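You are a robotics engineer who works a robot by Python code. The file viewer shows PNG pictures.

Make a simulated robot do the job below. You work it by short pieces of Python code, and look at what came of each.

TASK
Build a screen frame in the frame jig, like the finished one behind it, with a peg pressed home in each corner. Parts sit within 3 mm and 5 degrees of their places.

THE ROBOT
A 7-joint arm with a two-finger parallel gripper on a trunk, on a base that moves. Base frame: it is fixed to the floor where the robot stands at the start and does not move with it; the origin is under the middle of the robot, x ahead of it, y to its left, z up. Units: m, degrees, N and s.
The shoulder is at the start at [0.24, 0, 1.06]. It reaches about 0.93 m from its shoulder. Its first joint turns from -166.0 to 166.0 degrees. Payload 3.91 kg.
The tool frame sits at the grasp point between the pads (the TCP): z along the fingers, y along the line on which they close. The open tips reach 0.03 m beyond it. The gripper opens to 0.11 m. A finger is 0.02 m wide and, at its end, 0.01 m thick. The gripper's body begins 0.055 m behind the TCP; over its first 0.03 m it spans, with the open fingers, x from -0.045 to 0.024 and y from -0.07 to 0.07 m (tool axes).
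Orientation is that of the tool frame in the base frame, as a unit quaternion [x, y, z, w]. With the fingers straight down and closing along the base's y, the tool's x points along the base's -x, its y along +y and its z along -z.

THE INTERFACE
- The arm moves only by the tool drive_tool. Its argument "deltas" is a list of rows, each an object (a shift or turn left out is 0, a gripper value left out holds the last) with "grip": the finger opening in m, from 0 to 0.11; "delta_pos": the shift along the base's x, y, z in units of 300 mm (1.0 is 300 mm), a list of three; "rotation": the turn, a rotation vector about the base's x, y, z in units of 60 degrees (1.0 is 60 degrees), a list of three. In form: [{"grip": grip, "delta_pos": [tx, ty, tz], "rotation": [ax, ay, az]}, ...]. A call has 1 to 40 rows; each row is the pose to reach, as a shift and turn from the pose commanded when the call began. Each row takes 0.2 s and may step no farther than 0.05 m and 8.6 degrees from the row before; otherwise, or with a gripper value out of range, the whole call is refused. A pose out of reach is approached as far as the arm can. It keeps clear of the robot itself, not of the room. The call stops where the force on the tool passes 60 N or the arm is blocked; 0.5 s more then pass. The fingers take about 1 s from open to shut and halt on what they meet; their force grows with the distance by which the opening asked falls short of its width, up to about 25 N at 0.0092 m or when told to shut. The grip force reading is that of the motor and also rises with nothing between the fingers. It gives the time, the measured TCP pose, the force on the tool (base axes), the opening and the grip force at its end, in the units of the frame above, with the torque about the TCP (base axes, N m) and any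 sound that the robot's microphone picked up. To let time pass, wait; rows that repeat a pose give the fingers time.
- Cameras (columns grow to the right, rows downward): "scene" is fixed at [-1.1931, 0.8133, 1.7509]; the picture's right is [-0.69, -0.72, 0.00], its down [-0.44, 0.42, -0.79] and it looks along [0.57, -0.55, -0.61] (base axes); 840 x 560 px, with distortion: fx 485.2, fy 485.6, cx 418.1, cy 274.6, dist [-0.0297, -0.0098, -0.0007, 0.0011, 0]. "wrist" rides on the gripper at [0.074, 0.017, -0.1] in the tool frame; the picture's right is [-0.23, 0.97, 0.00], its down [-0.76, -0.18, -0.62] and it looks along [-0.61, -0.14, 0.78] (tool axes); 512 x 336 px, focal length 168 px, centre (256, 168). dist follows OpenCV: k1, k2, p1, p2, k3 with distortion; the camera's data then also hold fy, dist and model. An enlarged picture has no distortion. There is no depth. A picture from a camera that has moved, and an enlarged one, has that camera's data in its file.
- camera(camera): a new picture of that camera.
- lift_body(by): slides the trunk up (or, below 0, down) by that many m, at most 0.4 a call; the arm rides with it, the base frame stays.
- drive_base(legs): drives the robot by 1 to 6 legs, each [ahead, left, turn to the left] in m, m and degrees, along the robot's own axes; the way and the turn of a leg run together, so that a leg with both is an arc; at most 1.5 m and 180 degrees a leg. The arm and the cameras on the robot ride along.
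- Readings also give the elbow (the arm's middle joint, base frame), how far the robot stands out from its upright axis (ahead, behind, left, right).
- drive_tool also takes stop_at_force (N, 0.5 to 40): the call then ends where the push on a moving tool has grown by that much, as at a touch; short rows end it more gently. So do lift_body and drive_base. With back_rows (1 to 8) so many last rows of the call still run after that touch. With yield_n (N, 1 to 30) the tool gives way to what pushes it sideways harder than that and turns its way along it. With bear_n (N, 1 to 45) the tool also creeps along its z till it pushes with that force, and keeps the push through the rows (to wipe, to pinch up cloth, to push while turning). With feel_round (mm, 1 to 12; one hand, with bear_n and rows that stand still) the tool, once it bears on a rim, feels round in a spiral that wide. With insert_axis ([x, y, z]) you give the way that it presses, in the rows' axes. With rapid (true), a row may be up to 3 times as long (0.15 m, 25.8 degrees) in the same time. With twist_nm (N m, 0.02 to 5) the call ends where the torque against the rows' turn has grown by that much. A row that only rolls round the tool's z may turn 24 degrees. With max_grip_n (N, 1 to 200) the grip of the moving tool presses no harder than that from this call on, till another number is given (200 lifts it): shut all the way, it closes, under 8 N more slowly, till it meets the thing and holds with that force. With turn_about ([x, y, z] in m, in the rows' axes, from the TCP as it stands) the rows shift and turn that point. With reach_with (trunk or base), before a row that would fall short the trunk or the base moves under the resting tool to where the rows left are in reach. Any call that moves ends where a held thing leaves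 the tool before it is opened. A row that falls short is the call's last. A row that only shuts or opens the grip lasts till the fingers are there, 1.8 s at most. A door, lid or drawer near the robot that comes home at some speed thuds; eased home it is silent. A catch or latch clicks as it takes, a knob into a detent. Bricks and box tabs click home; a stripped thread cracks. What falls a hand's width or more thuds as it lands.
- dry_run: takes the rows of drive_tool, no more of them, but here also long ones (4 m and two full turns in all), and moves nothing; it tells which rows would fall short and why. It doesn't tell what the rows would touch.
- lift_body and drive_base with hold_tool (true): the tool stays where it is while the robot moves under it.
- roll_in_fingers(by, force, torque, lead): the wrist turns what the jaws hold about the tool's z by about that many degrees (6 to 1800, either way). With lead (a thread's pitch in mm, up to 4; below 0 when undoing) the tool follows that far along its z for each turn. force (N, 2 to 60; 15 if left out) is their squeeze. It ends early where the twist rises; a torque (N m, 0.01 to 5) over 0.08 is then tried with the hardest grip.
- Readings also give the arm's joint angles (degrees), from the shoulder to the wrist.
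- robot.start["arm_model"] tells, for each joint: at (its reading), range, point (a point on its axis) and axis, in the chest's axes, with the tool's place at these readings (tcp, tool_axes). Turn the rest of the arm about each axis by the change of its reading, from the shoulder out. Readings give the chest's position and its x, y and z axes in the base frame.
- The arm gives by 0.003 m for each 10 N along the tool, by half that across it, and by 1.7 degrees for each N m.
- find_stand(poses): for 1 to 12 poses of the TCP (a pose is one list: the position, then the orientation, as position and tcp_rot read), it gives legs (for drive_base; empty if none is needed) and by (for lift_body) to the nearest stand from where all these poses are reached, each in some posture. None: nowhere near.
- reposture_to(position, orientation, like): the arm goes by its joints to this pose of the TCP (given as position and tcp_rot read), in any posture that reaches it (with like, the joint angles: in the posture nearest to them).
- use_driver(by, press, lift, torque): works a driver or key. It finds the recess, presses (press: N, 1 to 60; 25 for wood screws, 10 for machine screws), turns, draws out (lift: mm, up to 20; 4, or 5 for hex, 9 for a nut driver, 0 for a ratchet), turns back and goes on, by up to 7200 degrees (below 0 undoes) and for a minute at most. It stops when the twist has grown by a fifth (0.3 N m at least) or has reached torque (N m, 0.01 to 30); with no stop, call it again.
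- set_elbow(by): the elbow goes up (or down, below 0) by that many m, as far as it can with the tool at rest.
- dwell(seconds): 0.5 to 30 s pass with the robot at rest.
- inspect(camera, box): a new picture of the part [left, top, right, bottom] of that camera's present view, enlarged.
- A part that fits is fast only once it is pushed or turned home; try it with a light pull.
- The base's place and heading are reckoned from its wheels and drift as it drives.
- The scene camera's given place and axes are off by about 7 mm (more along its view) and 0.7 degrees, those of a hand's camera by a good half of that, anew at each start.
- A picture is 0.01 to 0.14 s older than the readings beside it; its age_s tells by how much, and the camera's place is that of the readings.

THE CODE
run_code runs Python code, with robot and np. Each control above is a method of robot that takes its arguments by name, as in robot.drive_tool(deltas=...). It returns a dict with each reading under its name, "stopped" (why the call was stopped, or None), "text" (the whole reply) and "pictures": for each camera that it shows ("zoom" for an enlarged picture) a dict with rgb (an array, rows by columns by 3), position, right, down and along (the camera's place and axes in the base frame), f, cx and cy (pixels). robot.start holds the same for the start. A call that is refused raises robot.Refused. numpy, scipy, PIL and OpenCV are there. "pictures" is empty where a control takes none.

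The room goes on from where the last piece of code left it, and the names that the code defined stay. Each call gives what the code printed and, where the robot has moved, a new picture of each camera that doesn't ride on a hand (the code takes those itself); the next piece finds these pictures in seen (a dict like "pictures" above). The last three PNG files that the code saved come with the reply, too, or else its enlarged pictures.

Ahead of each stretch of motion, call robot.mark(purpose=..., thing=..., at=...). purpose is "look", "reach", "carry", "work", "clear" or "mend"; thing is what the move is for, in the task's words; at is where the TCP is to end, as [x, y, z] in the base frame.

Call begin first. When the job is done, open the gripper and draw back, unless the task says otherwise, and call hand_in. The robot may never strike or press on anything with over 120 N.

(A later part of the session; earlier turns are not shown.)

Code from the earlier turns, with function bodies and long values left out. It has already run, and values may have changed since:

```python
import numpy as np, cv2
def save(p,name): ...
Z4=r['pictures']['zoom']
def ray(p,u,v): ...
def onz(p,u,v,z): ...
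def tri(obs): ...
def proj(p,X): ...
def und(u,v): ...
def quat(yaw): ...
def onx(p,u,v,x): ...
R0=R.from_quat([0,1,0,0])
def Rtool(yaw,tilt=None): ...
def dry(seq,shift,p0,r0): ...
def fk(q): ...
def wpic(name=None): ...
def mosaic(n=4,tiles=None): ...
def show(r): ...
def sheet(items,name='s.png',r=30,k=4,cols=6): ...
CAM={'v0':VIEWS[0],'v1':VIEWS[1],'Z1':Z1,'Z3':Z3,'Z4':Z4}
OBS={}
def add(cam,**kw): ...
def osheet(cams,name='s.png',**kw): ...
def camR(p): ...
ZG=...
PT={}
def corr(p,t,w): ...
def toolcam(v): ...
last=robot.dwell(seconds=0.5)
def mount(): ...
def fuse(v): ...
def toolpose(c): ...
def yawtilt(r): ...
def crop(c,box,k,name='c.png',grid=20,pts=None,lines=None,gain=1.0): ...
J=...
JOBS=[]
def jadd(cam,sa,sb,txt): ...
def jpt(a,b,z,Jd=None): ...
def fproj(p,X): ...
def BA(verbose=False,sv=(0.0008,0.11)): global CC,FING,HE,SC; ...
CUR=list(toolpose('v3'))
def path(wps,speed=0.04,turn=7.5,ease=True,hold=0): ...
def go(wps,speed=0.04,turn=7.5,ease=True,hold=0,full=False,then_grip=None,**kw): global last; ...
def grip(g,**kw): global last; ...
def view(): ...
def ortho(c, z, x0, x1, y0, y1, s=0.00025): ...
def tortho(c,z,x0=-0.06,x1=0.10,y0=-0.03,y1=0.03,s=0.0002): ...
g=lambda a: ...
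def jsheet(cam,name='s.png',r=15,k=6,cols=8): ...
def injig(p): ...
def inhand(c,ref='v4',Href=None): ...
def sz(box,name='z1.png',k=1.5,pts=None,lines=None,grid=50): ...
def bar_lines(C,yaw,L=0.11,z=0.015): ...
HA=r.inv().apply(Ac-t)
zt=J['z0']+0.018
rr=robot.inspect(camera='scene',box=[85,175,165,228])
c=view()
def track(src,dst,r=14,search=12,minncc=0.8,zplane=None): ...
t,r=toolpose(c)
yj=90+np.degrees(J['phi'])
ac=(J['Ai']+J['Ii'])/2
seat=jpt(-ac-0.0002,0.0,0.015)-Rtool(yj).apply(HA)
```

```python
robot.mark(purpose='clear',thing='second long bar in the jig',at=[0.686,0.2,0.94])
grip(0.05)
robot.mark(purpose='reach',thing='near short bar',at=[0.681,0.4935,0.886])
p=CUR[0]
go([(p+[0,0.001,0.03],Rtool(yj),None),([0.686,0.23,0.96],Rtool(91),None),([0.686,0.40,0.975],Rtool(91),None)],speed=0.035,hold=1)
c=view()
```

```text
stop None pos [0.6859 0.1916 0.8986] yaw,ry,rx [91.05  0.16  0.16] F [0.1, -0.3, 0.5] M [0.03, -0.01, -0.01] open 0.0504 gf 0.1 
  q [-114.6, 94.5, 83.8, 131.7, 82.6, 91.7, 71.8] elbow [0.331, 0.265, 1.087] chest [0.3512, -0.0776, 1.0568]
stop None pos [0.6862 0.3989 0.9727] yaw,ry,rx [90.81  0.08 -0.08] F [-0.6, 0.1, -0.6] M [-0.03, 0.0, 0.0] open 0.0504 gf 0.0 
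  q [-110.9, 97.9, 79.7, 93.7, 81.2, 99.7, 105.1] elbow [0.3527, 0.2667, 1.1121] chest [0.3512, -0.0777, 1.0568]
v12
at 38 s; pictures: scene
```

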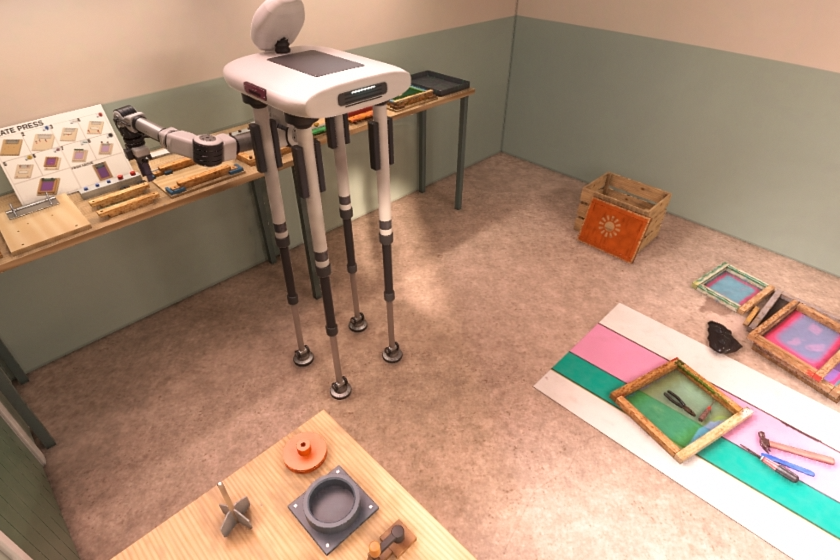

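View /workdir/runs/start0/view12.jpg

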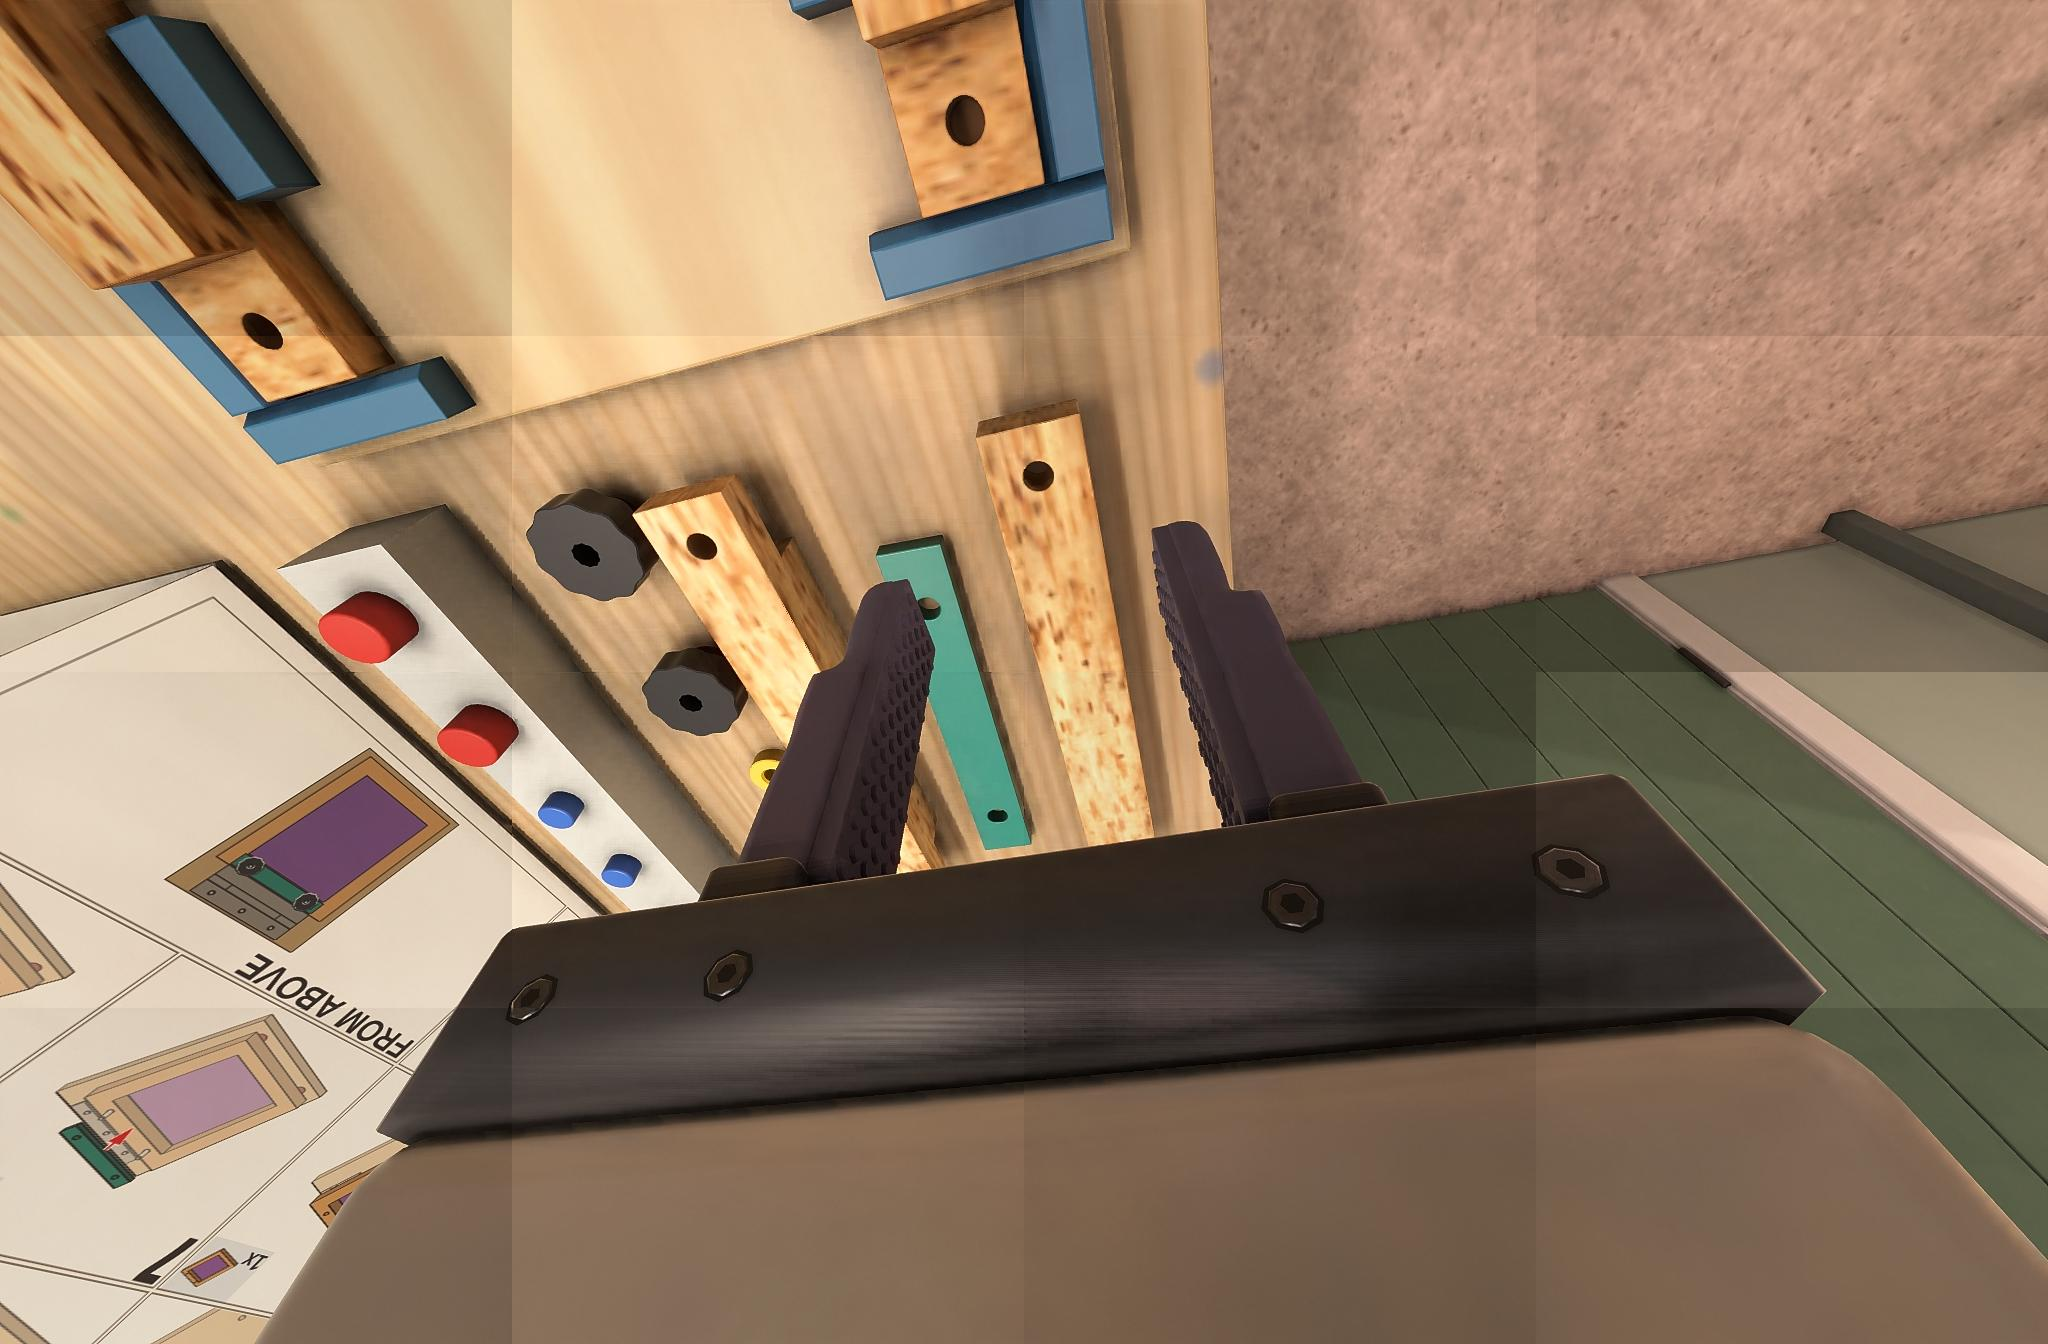

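```python
def hole(c,u,v,r=32,frac=0.55):
    a=g(np.asarray(CAM[c]['rgb']));x,y=int(u),int(v);k=4
    y0,x0=max(y-r,0),max(x-r,0)
    W=cv2.resize(a[y0:y+r,x0:x+r],None,fx=k,fy=k,interpolation=cv2.INTER_CUBIC)
    hi=np.percentile(W,75);lo=W.min();m=(W<lo+(hi-lo)*frac).astype(np.uint8)
    m=cv2.morphologyEx(m,cv2.MORPH_OPEN,np.ones((9,9),np.uint8))
    cs,_=cv2.findContours(m,cv2.RETR_EXTERNAL,cv2.CHAIN_APPROX_NONE)
    cs=[q for q in cs if len(q)>20];q=max(cs,key=lambda q:cv2.pointPolygonTest(q,((u-x0)*k,(v-y0)*k),True))
    (cx,cy),ax,an=cv2.fitEllipse(q)
    return (x0+(cx+0.5)/k,y0+(cy+0.5)/k),np.array(ax)/k
for n,uv in dict(hFL=(263,331),hNL=(965,120),DR=(1038,476),CR=(702,546)).items():
    q,ax=hole('v12',*uv,frac=0.5);print(n,q,ax);OBS[('v12',n)]=q
add('v12',k1=(586,555),k2=(690,703),t2=(997,815))
add('Z4',k1=(503,162.3),k2=(388,198.3))
jadd('v12',-1,1,"Ae0,Bi+w,h:886,300;Ai+w,Bi+w,h:1113,239;Ae0,Bi+c,h:871,252;Ai+w,Bi+c,h:1108,189")
jadd('v12',1,1,"Ai+w,Bi+w,h:278,464;Ai+w,Bi+c,h:244,427;Ae0,Bi+w,h:448,417;Ae0,Bi+w,0:476,403;Ae0,Bi,0:442,357;Ai+w,Bi,h:233,416;Ii-w,I1,0:319,185;Ii-w,I0,0:203,24;Ii-c,I1,h:238,201;Ii-c,I0,h:107,33")
ZG['short']=['CR','CL','DR','DL']
jsheet('v12',r=25,k=4,cols=7)
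BA()
t,r=toolpose('v12');print(t,yawtilt(r))
for n in ('CL','CR','DL','DR','k1','k2'): print(n,PT[n])
c=CC['v12'];z0=J['z0']
for n in ('hFL','hNL'): print(n,injig(onz(c,*OBS[('v12',n)],z0+0.015)))
for n,u,v,z in [('A end',923,217,.015),('A end',1044,183,.015),('A sh top',862,38,.03),('A sh bot',878,48,.015),('A sh bot',1016,6,.015),('B end',268,402,.015),('B end',358,376,.015),('B sh top',95,289,.03),('B sh top',195,258,.03),('B sh bot',253,249,.015)]: print(n,injig(onz(c,u,v,z0+z)))
zt=PT['DR'][2]
for n,u,v,z in [('D',976,437,zt),('D',1080,414,zt),('D',1088,846,zt),('D',1154,836,zt),('C',633,515,zt),('C',723,490,zt),('C',787,742,zt),('C',818,668,zt),('C notch',791,537,zt-0.03),('teal',876,556,zt-0.022),('teal',941,544,zt-0.022),('teal',986,849,zt-0.022),('teal',1030,843,zt-0.022),('yellow',768,774,zt-0.022),('k2 edge',746,700,PT['k2'][2])]: print(n,onz(c,u,v,z))
```

```text
hFL (262.3836421966553, 331.18260955810547) [25.206  48.5475]
hNL (965.1521759033203, 120.62028503417969) [39.1345 50.9897]
DR (1038.3305740356445, 476.2171173095703) [29.9478 30.729 ]
CR (701.8187446594238, 546.5797424316406) [23.4513 32.4075]
cost 176.8 HE t(tool) mm [ 1.5916 -2.0059  3.7436] rot [ 0.2169 -0.0196 -0.0783] finger [0.0098 0.0287 0.0006]
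v11 [ 0.3 -0.1  0.4] [-0.02 -0.   -0.02]
v12 [-0.5  0.4 -0.3] [-0.11  0.   -0.02]
jig {'cx': 0.7818, 'cy': 0.193, 'phi': 0.0144, 'z0': 0.8632, 'Ai': 0.1106, 'Bi': 0.1405, 'w': 0.014, 'h': 0.0128, 'c': 0.0031, 'd': 0.0047, 'Ae0': 0.0657, 'Bs0': 0.0958, 'Ii': 0.0795, 'I0': 0.0702, 'I1': 0.1} phi deg 0.82 sd [0.4 0.6 1.1 1.9]
big res [('v0', 'blkNL', [2.2, -0.6]), ('v1', 'tRf', [0.6, -2.7]), ('Z4', 'CL', [-0.4, -12.7]), ('Z4', 'CR', [0.0, 2.5]), ('Z4', 'DL', [-0.4, -13.2]), ('v9', '-1,1:Ae0,Bi,0', [-2.0, -1.4]), ('v12', '-1,1:Ai+w,Bi+c,h', [-0.7, -2.9]), ('v12', '1,1:Ii-w,I0,0', [3.0, 0.2])]
[0.686  0.3984 0.9738] [90.91  0.04  0.01]
CL [0.8041 0.5844 0.8798]
CR [0.7931 0.399  0.8788]
DL [0.6991 0.5845 0.8801]
DR [0.6846 0.3985 0.8808]
k1 [0.8337 0.3958 0.8754]
k2 [0.8335 0.4611 0.8749]
hFL [0.0942 0.1244 0.015 ]
hNL [-0.0956  0.1248  0.015 ]
A end [-0.081   0.1396  0.015 ]
A end [-0.1102  0.1396  0.015 ]
A sh top [-0.0806  0.109   0.03  ]
A sh bot [-0.0811  0.1093  0.015 ]
A sh bot [-0.1107  0.1097  0.015 ]
B end [0.1089 0.1393 0.015 ]
B end [0.079  0.1392 0.015 ]
B sh top [0.1081 0.109  0.03  ]
B sh top [0.0795 0.1093 0.03  ]
B sh bot [0.0798 0.1091 0.015 ]
D [0.6994 0.3836 0.8808]
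D [0.6698 0.3835 0.8808]
D [0.6969 0.5725 0.8808]
D [0.6671 0.5716 0.8808]
C [0.807  0.3845 0.8808]
C [0.7765 0.383  0.8808]
C [0.8019 0.4833 0.8808]
C [0.7755 0.4515 0.8808]
C notch [0.7777 0.414  0.8508]
teal [0.7477 0.4238 0.8588]
teal [0.7239 0.4241 0.8588]
teal [0.7505 0.5931 0.8588]
teal [0.7278 0.593  0.8588]
yellow [0.834  0.519  0.8588]
k2 edge [0.8119 0.4643 0.8749]
at 38 s; pictures: s.png
```

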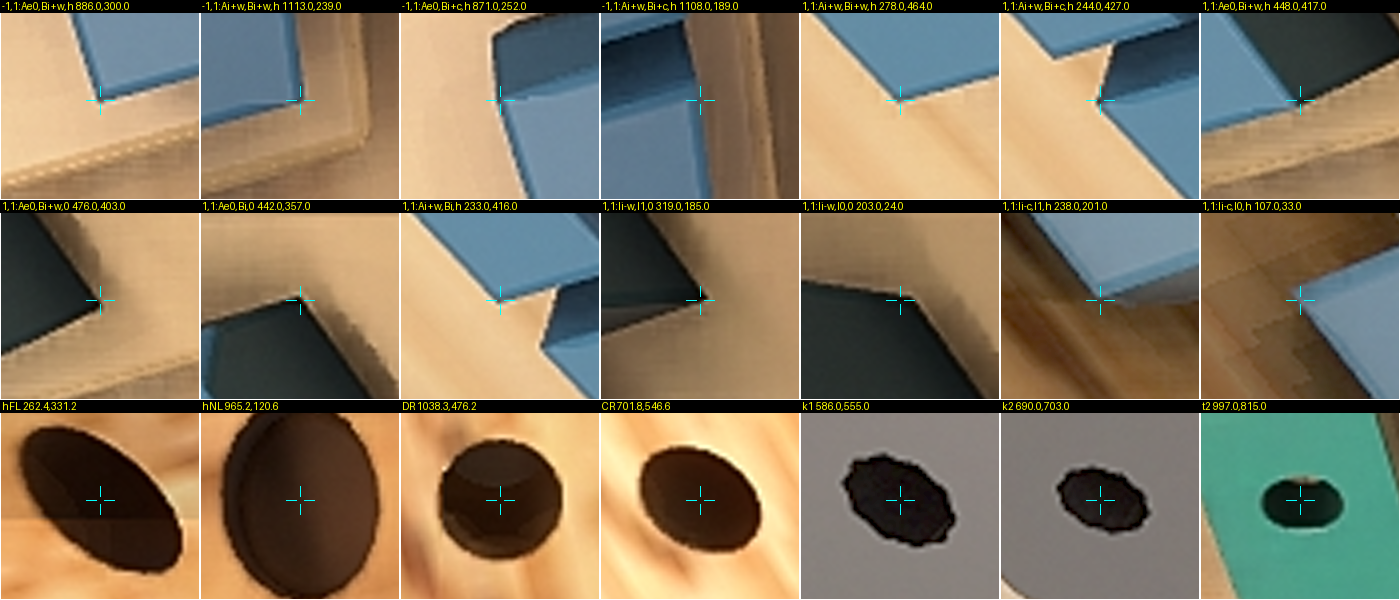

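```python
def jfix(cam,sa,sb,txt,uv):
    for i,j in enumerate(JOBS):
        if j[0]==cam and j[1]==sa and j[2]==sb and j[4]==txt:
            if uv is None: JOBS.pop(i)
            else: JOBS[i]=j[:5]+(np.array(uv,float),)
            return
jfix('v12',-1,1,'Ai+w,Bi+c,h',None);jfix('v12',1,1,'Ii-w,I0,0',(206,23.5))
for n in ('CL','DL'): PT[n]=onz(CC['Z4'],*OBS[('Z4',n)],0.881)
PT['CR']=onz(CC['v12'],*OBS[('v12','CR')],0.881)
BA()
t,r=toolpose('v12');print(t,yawtilt(r))
for n in ('CL','CR','DL','DR','k1','k2'): print(n,PT[n])
def barpose(a,b):
    d=PT[b]-PT[a];return (PT[a]+PT[b])/2-[0,0,0.015],np.degrees(np.arctan2(d[1],d[0])),np.linalg.norm(d)
Cc,yC,LC=barpose('CR','CL');Dc,yD,LD=barpose('DR','DL');print(Cc,yC,LC,Dc,yD,LD)
crop('v12',(500,380,1300,900),1.6,'c1.png',grid=100,lines=bar_lines(Cc,yC)+bar_lines(Dc,yD))
c=CC['v12'];z0=J['z0']
for n in ('hFL','hNL'): print(n,injig(onz(c,*OBS[('v12',n)],z0+0.015)))
cs=CC['Z4'];print('notch D',onz(cs,288,404,0.8512),onz(cs,587,306,0.8512))
```

```text
cost 74.2 HE t(tool) mm [ 1.8169 -2.0276  3.2985] rot [ 0.2298  0.0183 -0.1148] finger [0.0098 0.0287 0.0007]
v11 [ 0.6 -0.4  0.3] [-0.02  0.01 -0.03]
v12 [ 0.1  0.4 -0.5] [-0.05 -0.    0.01]
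jig {'cx': 0.7813, 'cy': 0.1925, 'phi': 0.0155, 'z0': 0.8636, 'Ai': 0.1106, 'Bi': 0.1405, 'w': 0.014, 'h': 0.0128, 'c': 0.0031, 'd': 0.0047, 'Ae0': 0.0657, 'Bs0': 0.0957, 'Ii': 0.0795, 'I0': 0.0702, 'I1': 0.1} phi deg 0.89 sd [0.4 0.6 1.1 1.9]
big res [('v0', 'blkNL', [2.1, -0.7]), ('v1', 'tRf', [0.6, -2.5])]
[0.6854 0.3983 0.9739] [90.88  0.06 -0.05]
CL [0.7844 0.5882 0.881 ]
CR [0.7913 0.3983 0.881 ]
DL [0.681  0.5882 0.881 ]
DR [0.6839 0.3981 0.881 ]
k1 [0.8331 0.3953 0.8757]
k2 [0.8328 0.4606 0.8752]
[0.7879 0.4932 0.866 ] 92.08643801981754 0.19011351910993274 [0.6824 0.4931 0.866 ] 90.87685646046042 0.19014038749538176
hFL [0.0942 0.1244 0.015 ]
hNL [-0.0956  0.1249  0.015 ]
notch D [0.6701 0.5725 0.8512] [0.6698 0.4145 0.8512]
at 38 s; pictures: c1.png
```

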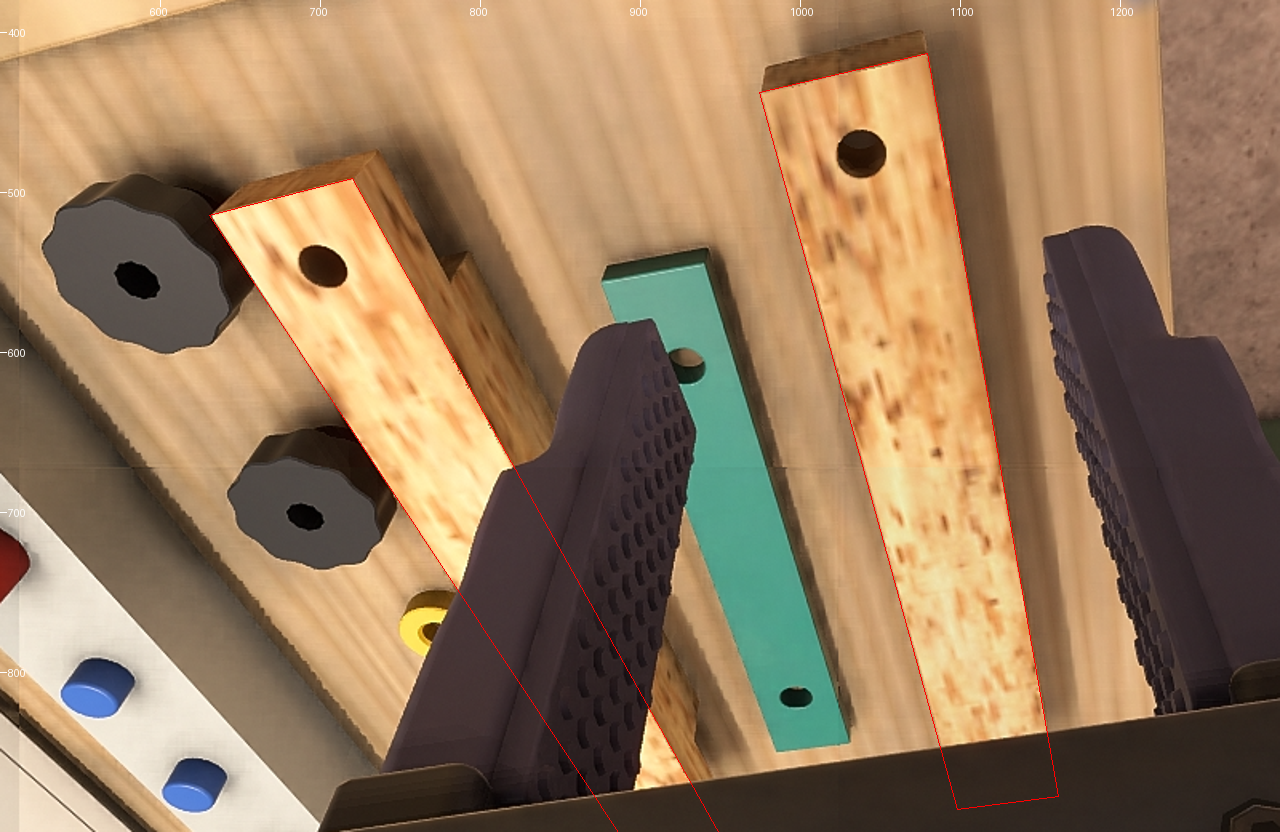

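```python
CUR[:]=toolpose('v12')
robot.mark(purpose='reach',thing='near short bar',at=[float(Dc[0]),float(Dc[1]),0.886])
go([([0.683,0.478,0.94],Rtool(yD),0.045),([Dc[0],Dc[1],0.915],Rtool(yD),0.045),([Dc[0],Dc[1],0.8862],Rtool(yD),0.045)],speed=0.022)
assert not last['stopped'] and abs(last['wrist_force'][2])<3
grip(0.0)
c=view()
```

```text
stop None pos [0.683  0.4955 0.8865] yaw,ry,rx [90.81 -0.   -0.16] F [-0.4, -0.1, 0.2] M [0.01, 0.04, 0.01] open 0.0455 gf 0.1 
  q [-104.5, 91.9, 87.1, 73.6, 88.8, 93.5, 120.1] elbow [0.3931, 0.2821, 1.0727] chest [0.3513, -0.0776, 1.0569]
stop None pos [0.683  0.4955 0.8865] yaw,ry,rx [90.81 -0.   -0.16] F [-0.1, 0.1, 0.2] M [0.01, 0.03, 0.0] open 0.0293 gf 25.2 
  q [-104.5, 91.9, 87.1, 73.6, 88.8, 93.5, 120.1] elbow [0.3931, 0.2821, 1.0727] chest [0.3512, -0.0777, 1.0569]
v13
at 41 s; pictures: scene
```

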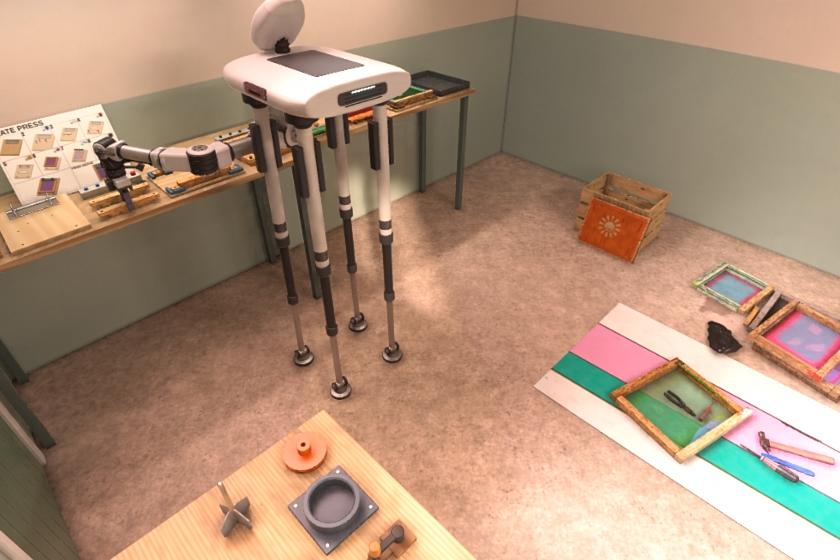

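View /workdir/runs/start0/view13.jpg

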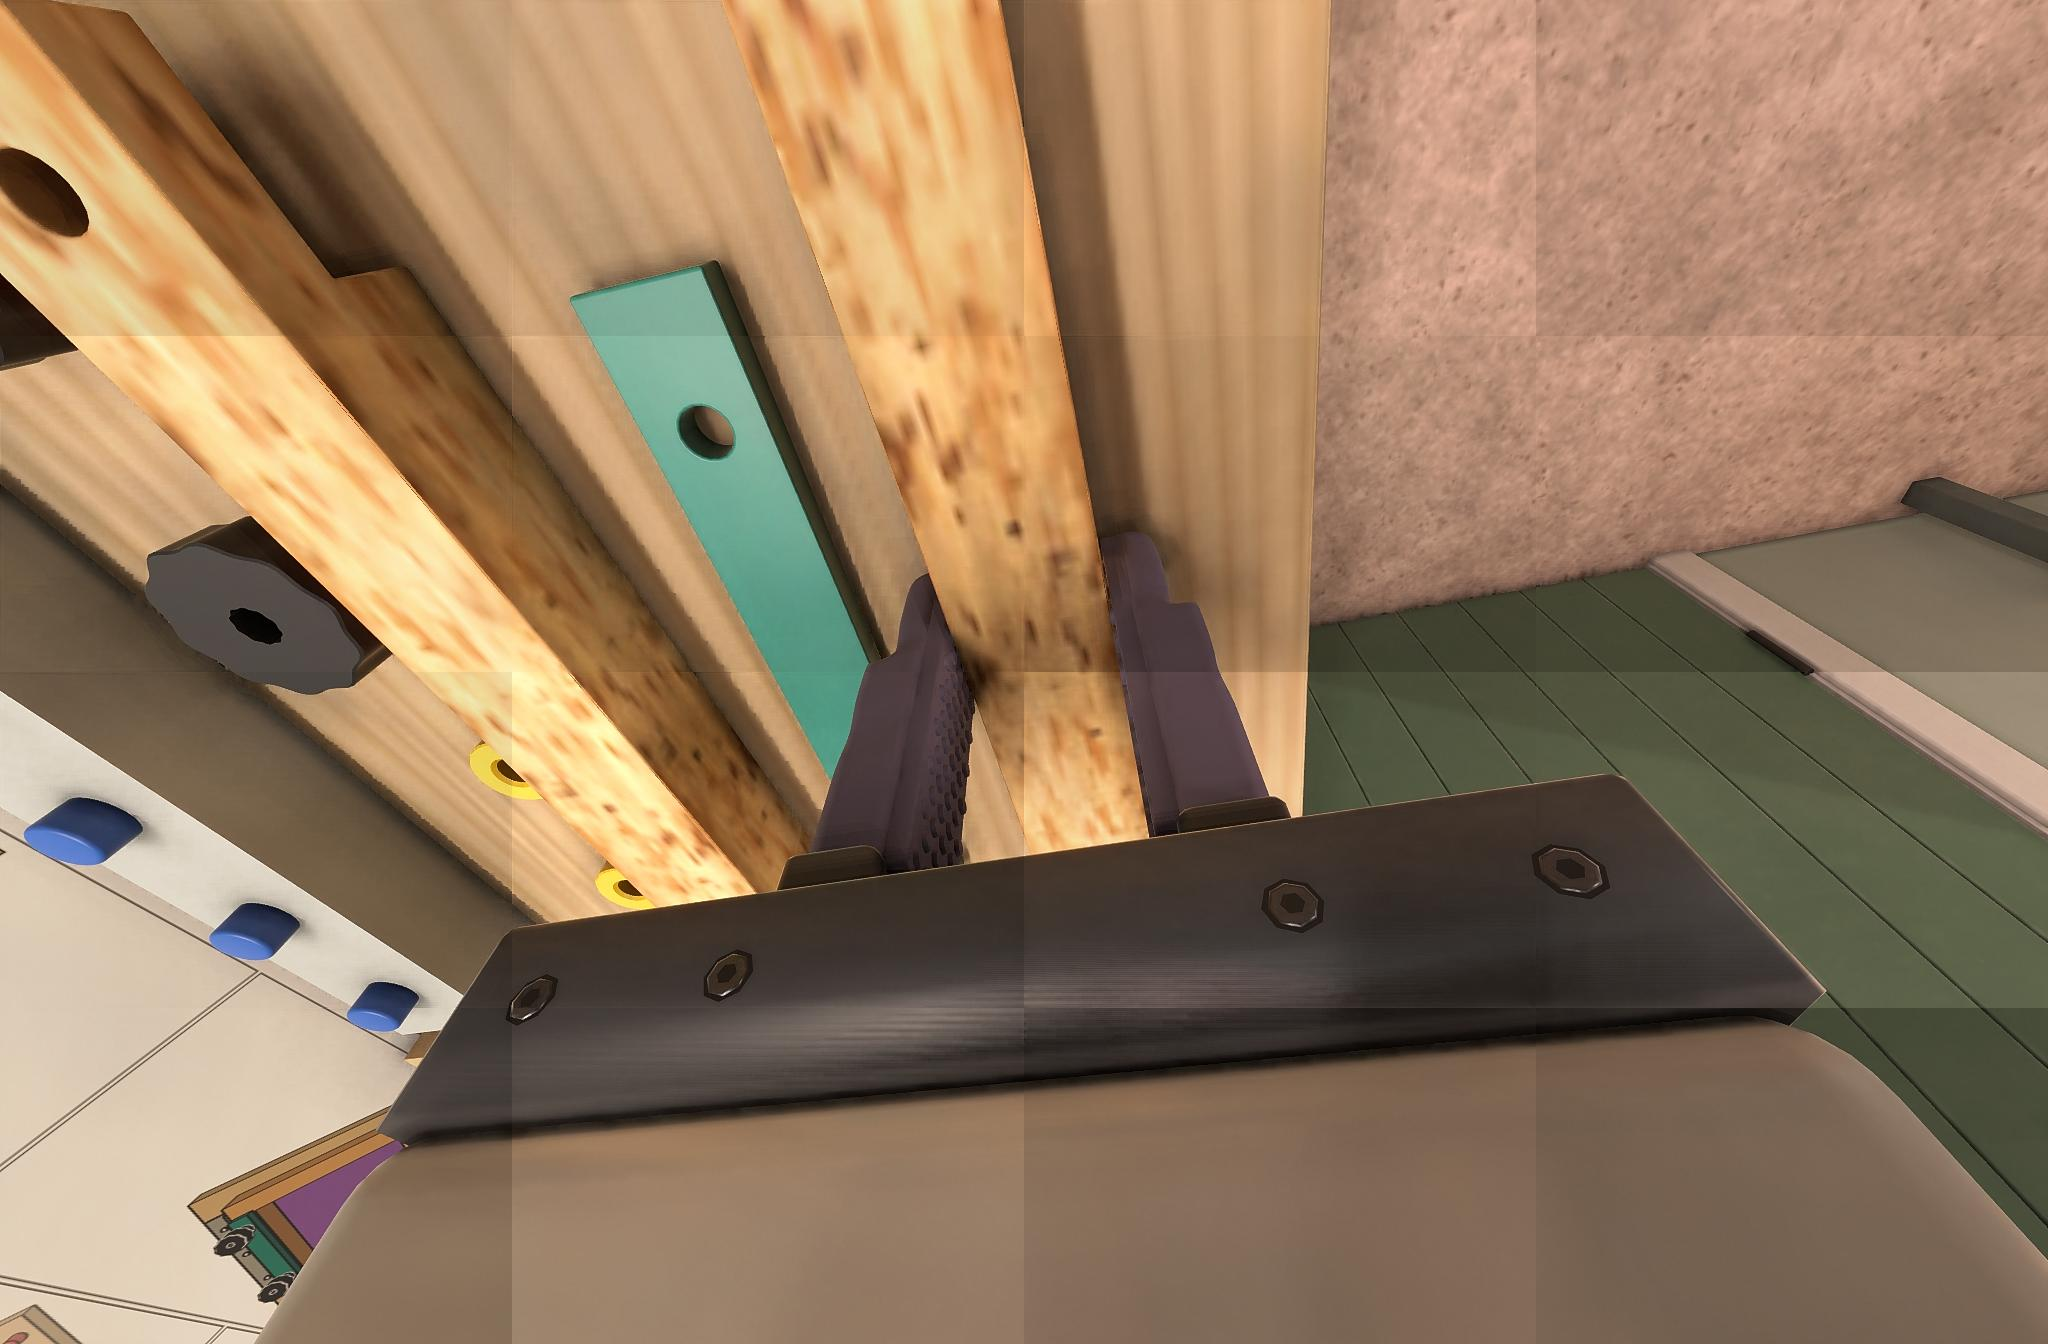

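```python
add('v13',k2=(255.5,625),t3=(570,298),t4=(701,266),cn=(407,268),CR=(42.5,193))
add('v12',t3=(876,556),t4=(941,544),cn=(791,537))
ZG['teal']=['t3','t4']
BA()
t,r=toolpose('v13');print(t,yawtilt(r))
Cc,yC,LC=barpose('CR','CL');Dc,yD,LD=barpose('DR','DL')
HD=r.inv().apply(Dc-t);print('HD',HD)
def barortho(c,C,yaw,x0=-0.06,x1=0.10,y0=-0.03,y1=0.03,s=0.0002):
    Rb=Rtool(yaw);xs=np.arange(x0,x1,s);ys=np.arange(y0,y1,s)
    Y,X=np.meshgrid(ys,xs,indexing='ij');P=np.stack([X,Y,np.full(X.shape,-0.015)],-1)@Rb.as_matrix().T+C
    uv=fproj(CC[c],P).astype(np.float32)-0.5
    return cv2.remap(np.asarray(CAM[c]['rgb']).astype(np.uint8),uv[...,0],uv[...,1],cv2.INTER_CUBIC)
def barmatch(ref,C,yaw,c,H,wins=((330,700),(380,520),(560,740),(60,300))):
    A=g(barortho(ref,C,yaw));B=g(tortho(c,H[2]-0.015))
    for j0,j1 in wins:
        m=cv2.matchTemplate(B[85:215,j0-50:j1+50],A[105:195,j0:j1],cv2.TM_CCOEFF_NORMED);_,mx,_,loc=cv2.minMaxLoc(m)
        print(j0,j1,round(mx,2),'centre at tool x,y',round((loc[0]-50)*0.0002,4),round((loc[1]-20)*0.0002,4))
barmatch('v12',Dc,yD,'v13',HD)
HD[1]=0
CUR[:]=[t,r]
ys=180+np.degrees(J['phi'])
seat=jpt(-0.0006,0.1254,0.015)-Rtool(ys).apply(HD);print('seat',seat)
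wp=[(t+[0,0,0.035],r,None),([0.70,0.46,0.943],Rtool(108),None),([0.765,0.34,0.945],Rtool(168),None),(seat+[0,0,0.04],Rtool(ys),None),(seat+[0,0,0.021],Rtool(ys),None)]
rows=path(wp,0.022,7);txt=robot.dry_run(deltas=rows)['text'];print(len(rows),txt)
for row in rows: print(t+np.array(row['delta_pos'])*0.3,round(row['rotation'][2]*60,1))
```

```text
cost 75.1 HE t(tool) mm [ 1.804  -2.0259  3.296 ] rot [ 0.233   0.0172 -0.1193] finger [0.0098 0.0287 0.0007]
v12 [ 0.1  0.3 -0.5] [-0.05 -0.01  0.01]
v13 [-0.   0.2 -0.2] [ 0.   -0.   -0.03]
jig {'cx': 0.7813, 'cy': 0.1925, 'phi': 0.0155, 'z0': 0.8636, 'Ai': 0.1106, 'Bi': 0.1405, 'w': 0.014, 'h': 0.0128, 'c': 0.0031, 'd': 0.0047, 'Ae0': 0.0657, 'Bs0': 0.0957, 'Ii': 0.0795, 'I0': 0.0702, 'I1': 0.1} phi deg 0.89 sd [0.3 0.6 1.  1.9]
big res [('v0', 'blkNL', [2.1, -0.7]), ('v1', 'tRf', [0.6, -2.5])]
[0.6827 0.4954 0.8879] [90.89  0.01 -0.2 ]
HD [0.0022 0.0003 0.0219]
330 700 0.37 centre at tool x,y 0.0024 -0.0002
380 520 0.78 centre at tool x,y 0.0022 -0.0002
560 740 0.92 centre at tool x,y 0.002 0.0
60 300 0.42 centre at tool x,y 0.002 0.0
seat [0.7765 0.3178 0.9005]
17 every row is in reach
[0.6827 0.4954 0.8987] 0.0
[0.6827 0.4954 0.9205] 0.0
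[0.6879 0.4845 0.9352] 5.2
[0.6949 0.4702 0.9411] 12.1
[0.702  0.456  0.9431] 19.0
[0.7094 0.4418 0.9436] 26.0
[0.7171 0.4276 0.944 ] 32.9
[0.7248 0.4133 0.9443] 39.8
[0.7326 0.3992 0.9446] 46.7
[0.7404 0.3852 0.9448] 53.6
[0.748  0.3715 0.9449] 60.5
[0.7553 0.3581 0.945 ] 67.4
[0.7623 0.345  0.945 ] 74.4
[0.7688 0.3327 0.9447] 81.3
[0.7749 0.3209 0.9427] 88.2
[0.7765 0.3178 0.9291] 90.0
[0.7765 0.3178 0.9215] 90.0
at 41 s; pictures: scene
```

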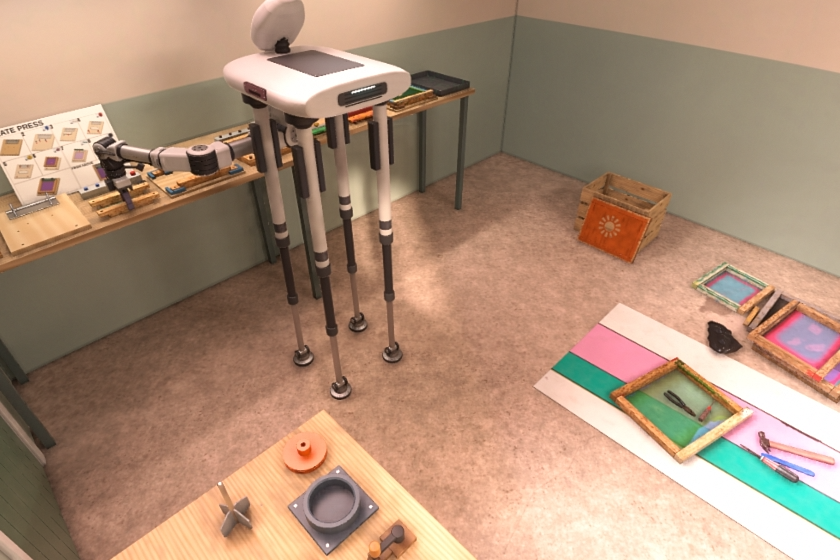

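```python
robot.mark(purpose='carry',thing='first short bar onto the left laps',at=[float(a) for a in seat])
go(wp,speed=0.022,turn=7,hold=1)
c=view()
```

```text
stop None pos [0.7778 0.3168 0.9202] yaw,ry,rx [-179.31   -0.12   -0.11] F [1.0, -1.2, -0.9] M [-0.01, -0.02, 0.01] open 0.0293 gf 25.1 
  q [-100.8, 97.9, 86.6, 100.2, 81.5, 91.8, -0.5] elbow [0.4188, 0.2798, 1.1057] chest [0.3509, -0.0769, 1.056]
v14
at 45 s; pictures: scene
```

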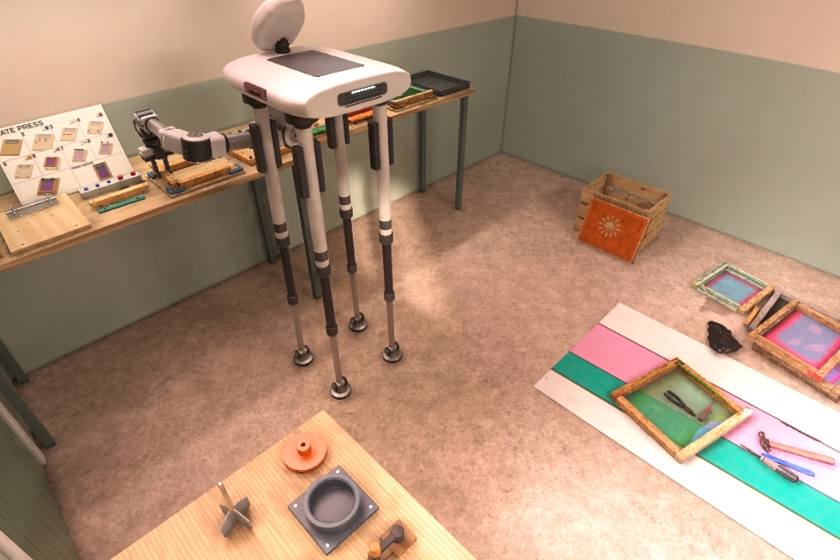

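View /workdir/runs/start0/view14.jpg

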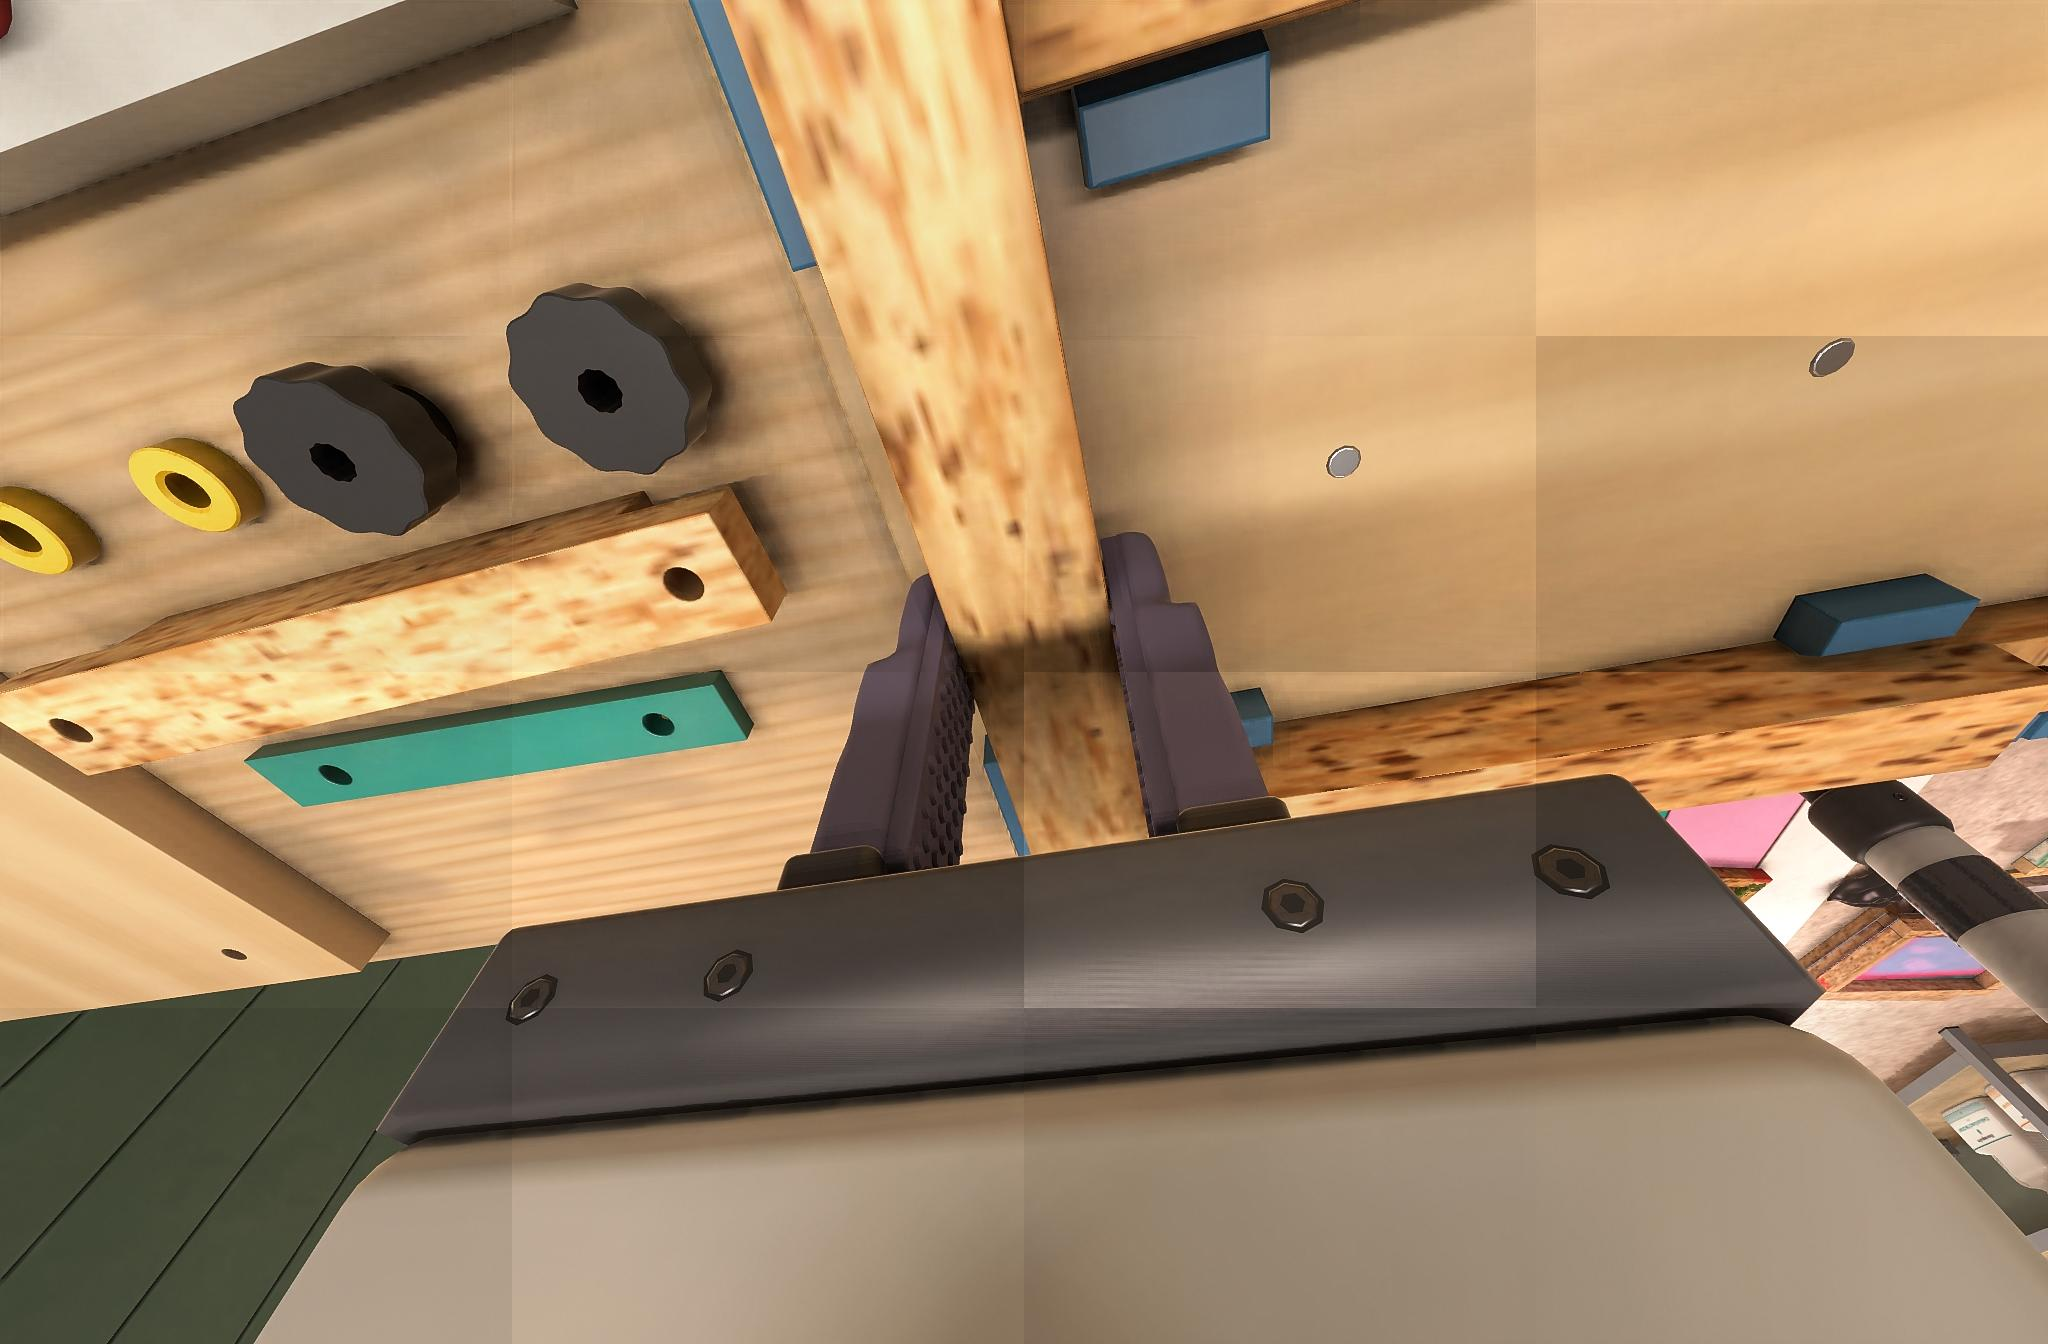

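```python
add('v14',k1=(600,391),k2=(333,462),t2=(335,774),t3=(714,681),t4=(747,739),sL=(1343.5,461.5),sR=(1832,357))
for n,uv in dict(CR=(683,583),CL=(71,730)).items():
    q,ax=hole('v14',*uv,frac=0.5);print(n,q,ax);OBS[('v14',n)]=q
jadd('v14',1,1,"Ii-w,I1,h:1088,189;Ii-w,I0,h:1270,138;Ii-c,I0,h:1270,50;Ii-c,I1,h:1078,108;Ae0,Bi+w,h:793,271")
jadd('v14',-1,-1,"Ii-w,I0,0:1795,596;Ii-w,I1,0:1926,573;Ii-w,I1,h:1980,599;Ii,I0,0:1773,636;Ii-c,I0,h:1814,656;Ii-c,I1,h:1955,635")
jadd('v14',-1,1,"Ii-w,I0,0:1259,688;Ii-c,I0,h:1272,743")
BA()
def yawtilt(r):
    e=(r*R0.inv()).as_euler('zyx',degrees=True).round(2);e[0]%=360;return e
t,r=toolpose('v14');print(t,yawtilt(r))
t13,r13=toolpose('v13');Dc,yD,LD=barpose('DR','DL');HD=r13.inv().apply(Dc-t13);print(HD);HD[1]=0
inhand('v14','v13',HD)
tc=toolcam(CAM['v14'])
for u,v in [(722,0),(928,572),(1024,830),(1001,0),(1100,540)]: print(onz(tc,u,v,HD[2]-0.015))
print('centre',injig(t+r.apply(HD)),'far hole',injig(t+r.apply(HD+[0.095,0,0])),'near hole',injig(t+r.apply(HD-[0.095,0,0])))
c=CC['v14'];z0=J['z0']
for n,u,v,z in [('B inner top',1022,95,.03),('B inner top',1345,0,.03),('A inner bottom',1400,707,0),('A inner top',1440,774,.03),('A inner top',1900,706,.03)]: print(n,injig(onz(c,u,v,z0+z)))
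sz([135,150,215,204],pts=[t+r.apply(HD+[0.095,0,-0.015]),t+r.apply(HD+[-0.095,0,-0.015])])
```

```text
CR (683.7779350280762, 584.0714912414551) [29.6545 43.2784]
CL (71.25306701660156, 730.7013359069824) [16.0317 45.1126]
cost 101.5 HE t(tool) mm [ 1.9544 -2.028   3.1428] rot [ 0.2292  0.0232 -0.1111] finger [0.0098 0.0287 0.0008]
v13 [ 0.   0.2 -0.4] [ 0.02 -0.03  0.01]
v14 [-0.5  0.1  0.3] [-0.09  0.07  0.01]
jig {'cx': 0.7813, 'cy': 0.1922, 'phi': 0.0154, 'z0': 0.8638, 'Ai': 0.1106, 'Bi': 0.1404, 'w': 0.0139, 'h': 0.0128, 'c': 0.003, 'd': 0.0047, 'Ae0': 0.0657, 'Bs0': 0.0957, 'Ii': 0.0794, 'I0': 0.0701, 'I1': 0.1} phi deg 0.88 sd [0.3 0.4 1.  1.9]
big res [('v0', 'blkNL', [2.1, -0.7]), ('v1', 'tRf', [0.7, -2.6]), ('v9', '-1,1:Ae0,Bi,0', [-2.0, -1.5]), ('v14', '-1,-1:Ii-c,I0,h', [6.5, -0.1])]
[0.7777 0.3166 0.9208] [180.81   0.    -0.11]
[0.0024 0.0002 0.0217]
[[ 0.9202 -0.001   0.0002  0.0002]
 [ 0.911  -0.001   0.0004  0.0002]
 [ 0.9514 -0.001   0.      0.0002]
 [ 0.9647 -0.001   0.0008  0.    ]]
[ 0.0953 -0.0147  0.0067]
[ 0.0219 -0.015   0.0067]
[-0.051  -0.0145  0.0067]
[0.0884 0.0151 0.0067]
[0.0212 0.0154 0.0067]
centre [0.0007 0.1243 0.0352] far hole [0.0957 0.1242 0.0352] near hole [-0.0943  0.1245  0.0352]
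B inner top [0.0792 0.1085 0.03  ]
B inner top [0.0788 0.0651 0.03  ]
A inner bottom [-0.0832  0.0287  0.    ]
A inner top [-0.0799  0.0314  0.03  ]
A inner top [-0.0799 -0.0746  0.03  ]
at 45 s; pictures: z1.png
```

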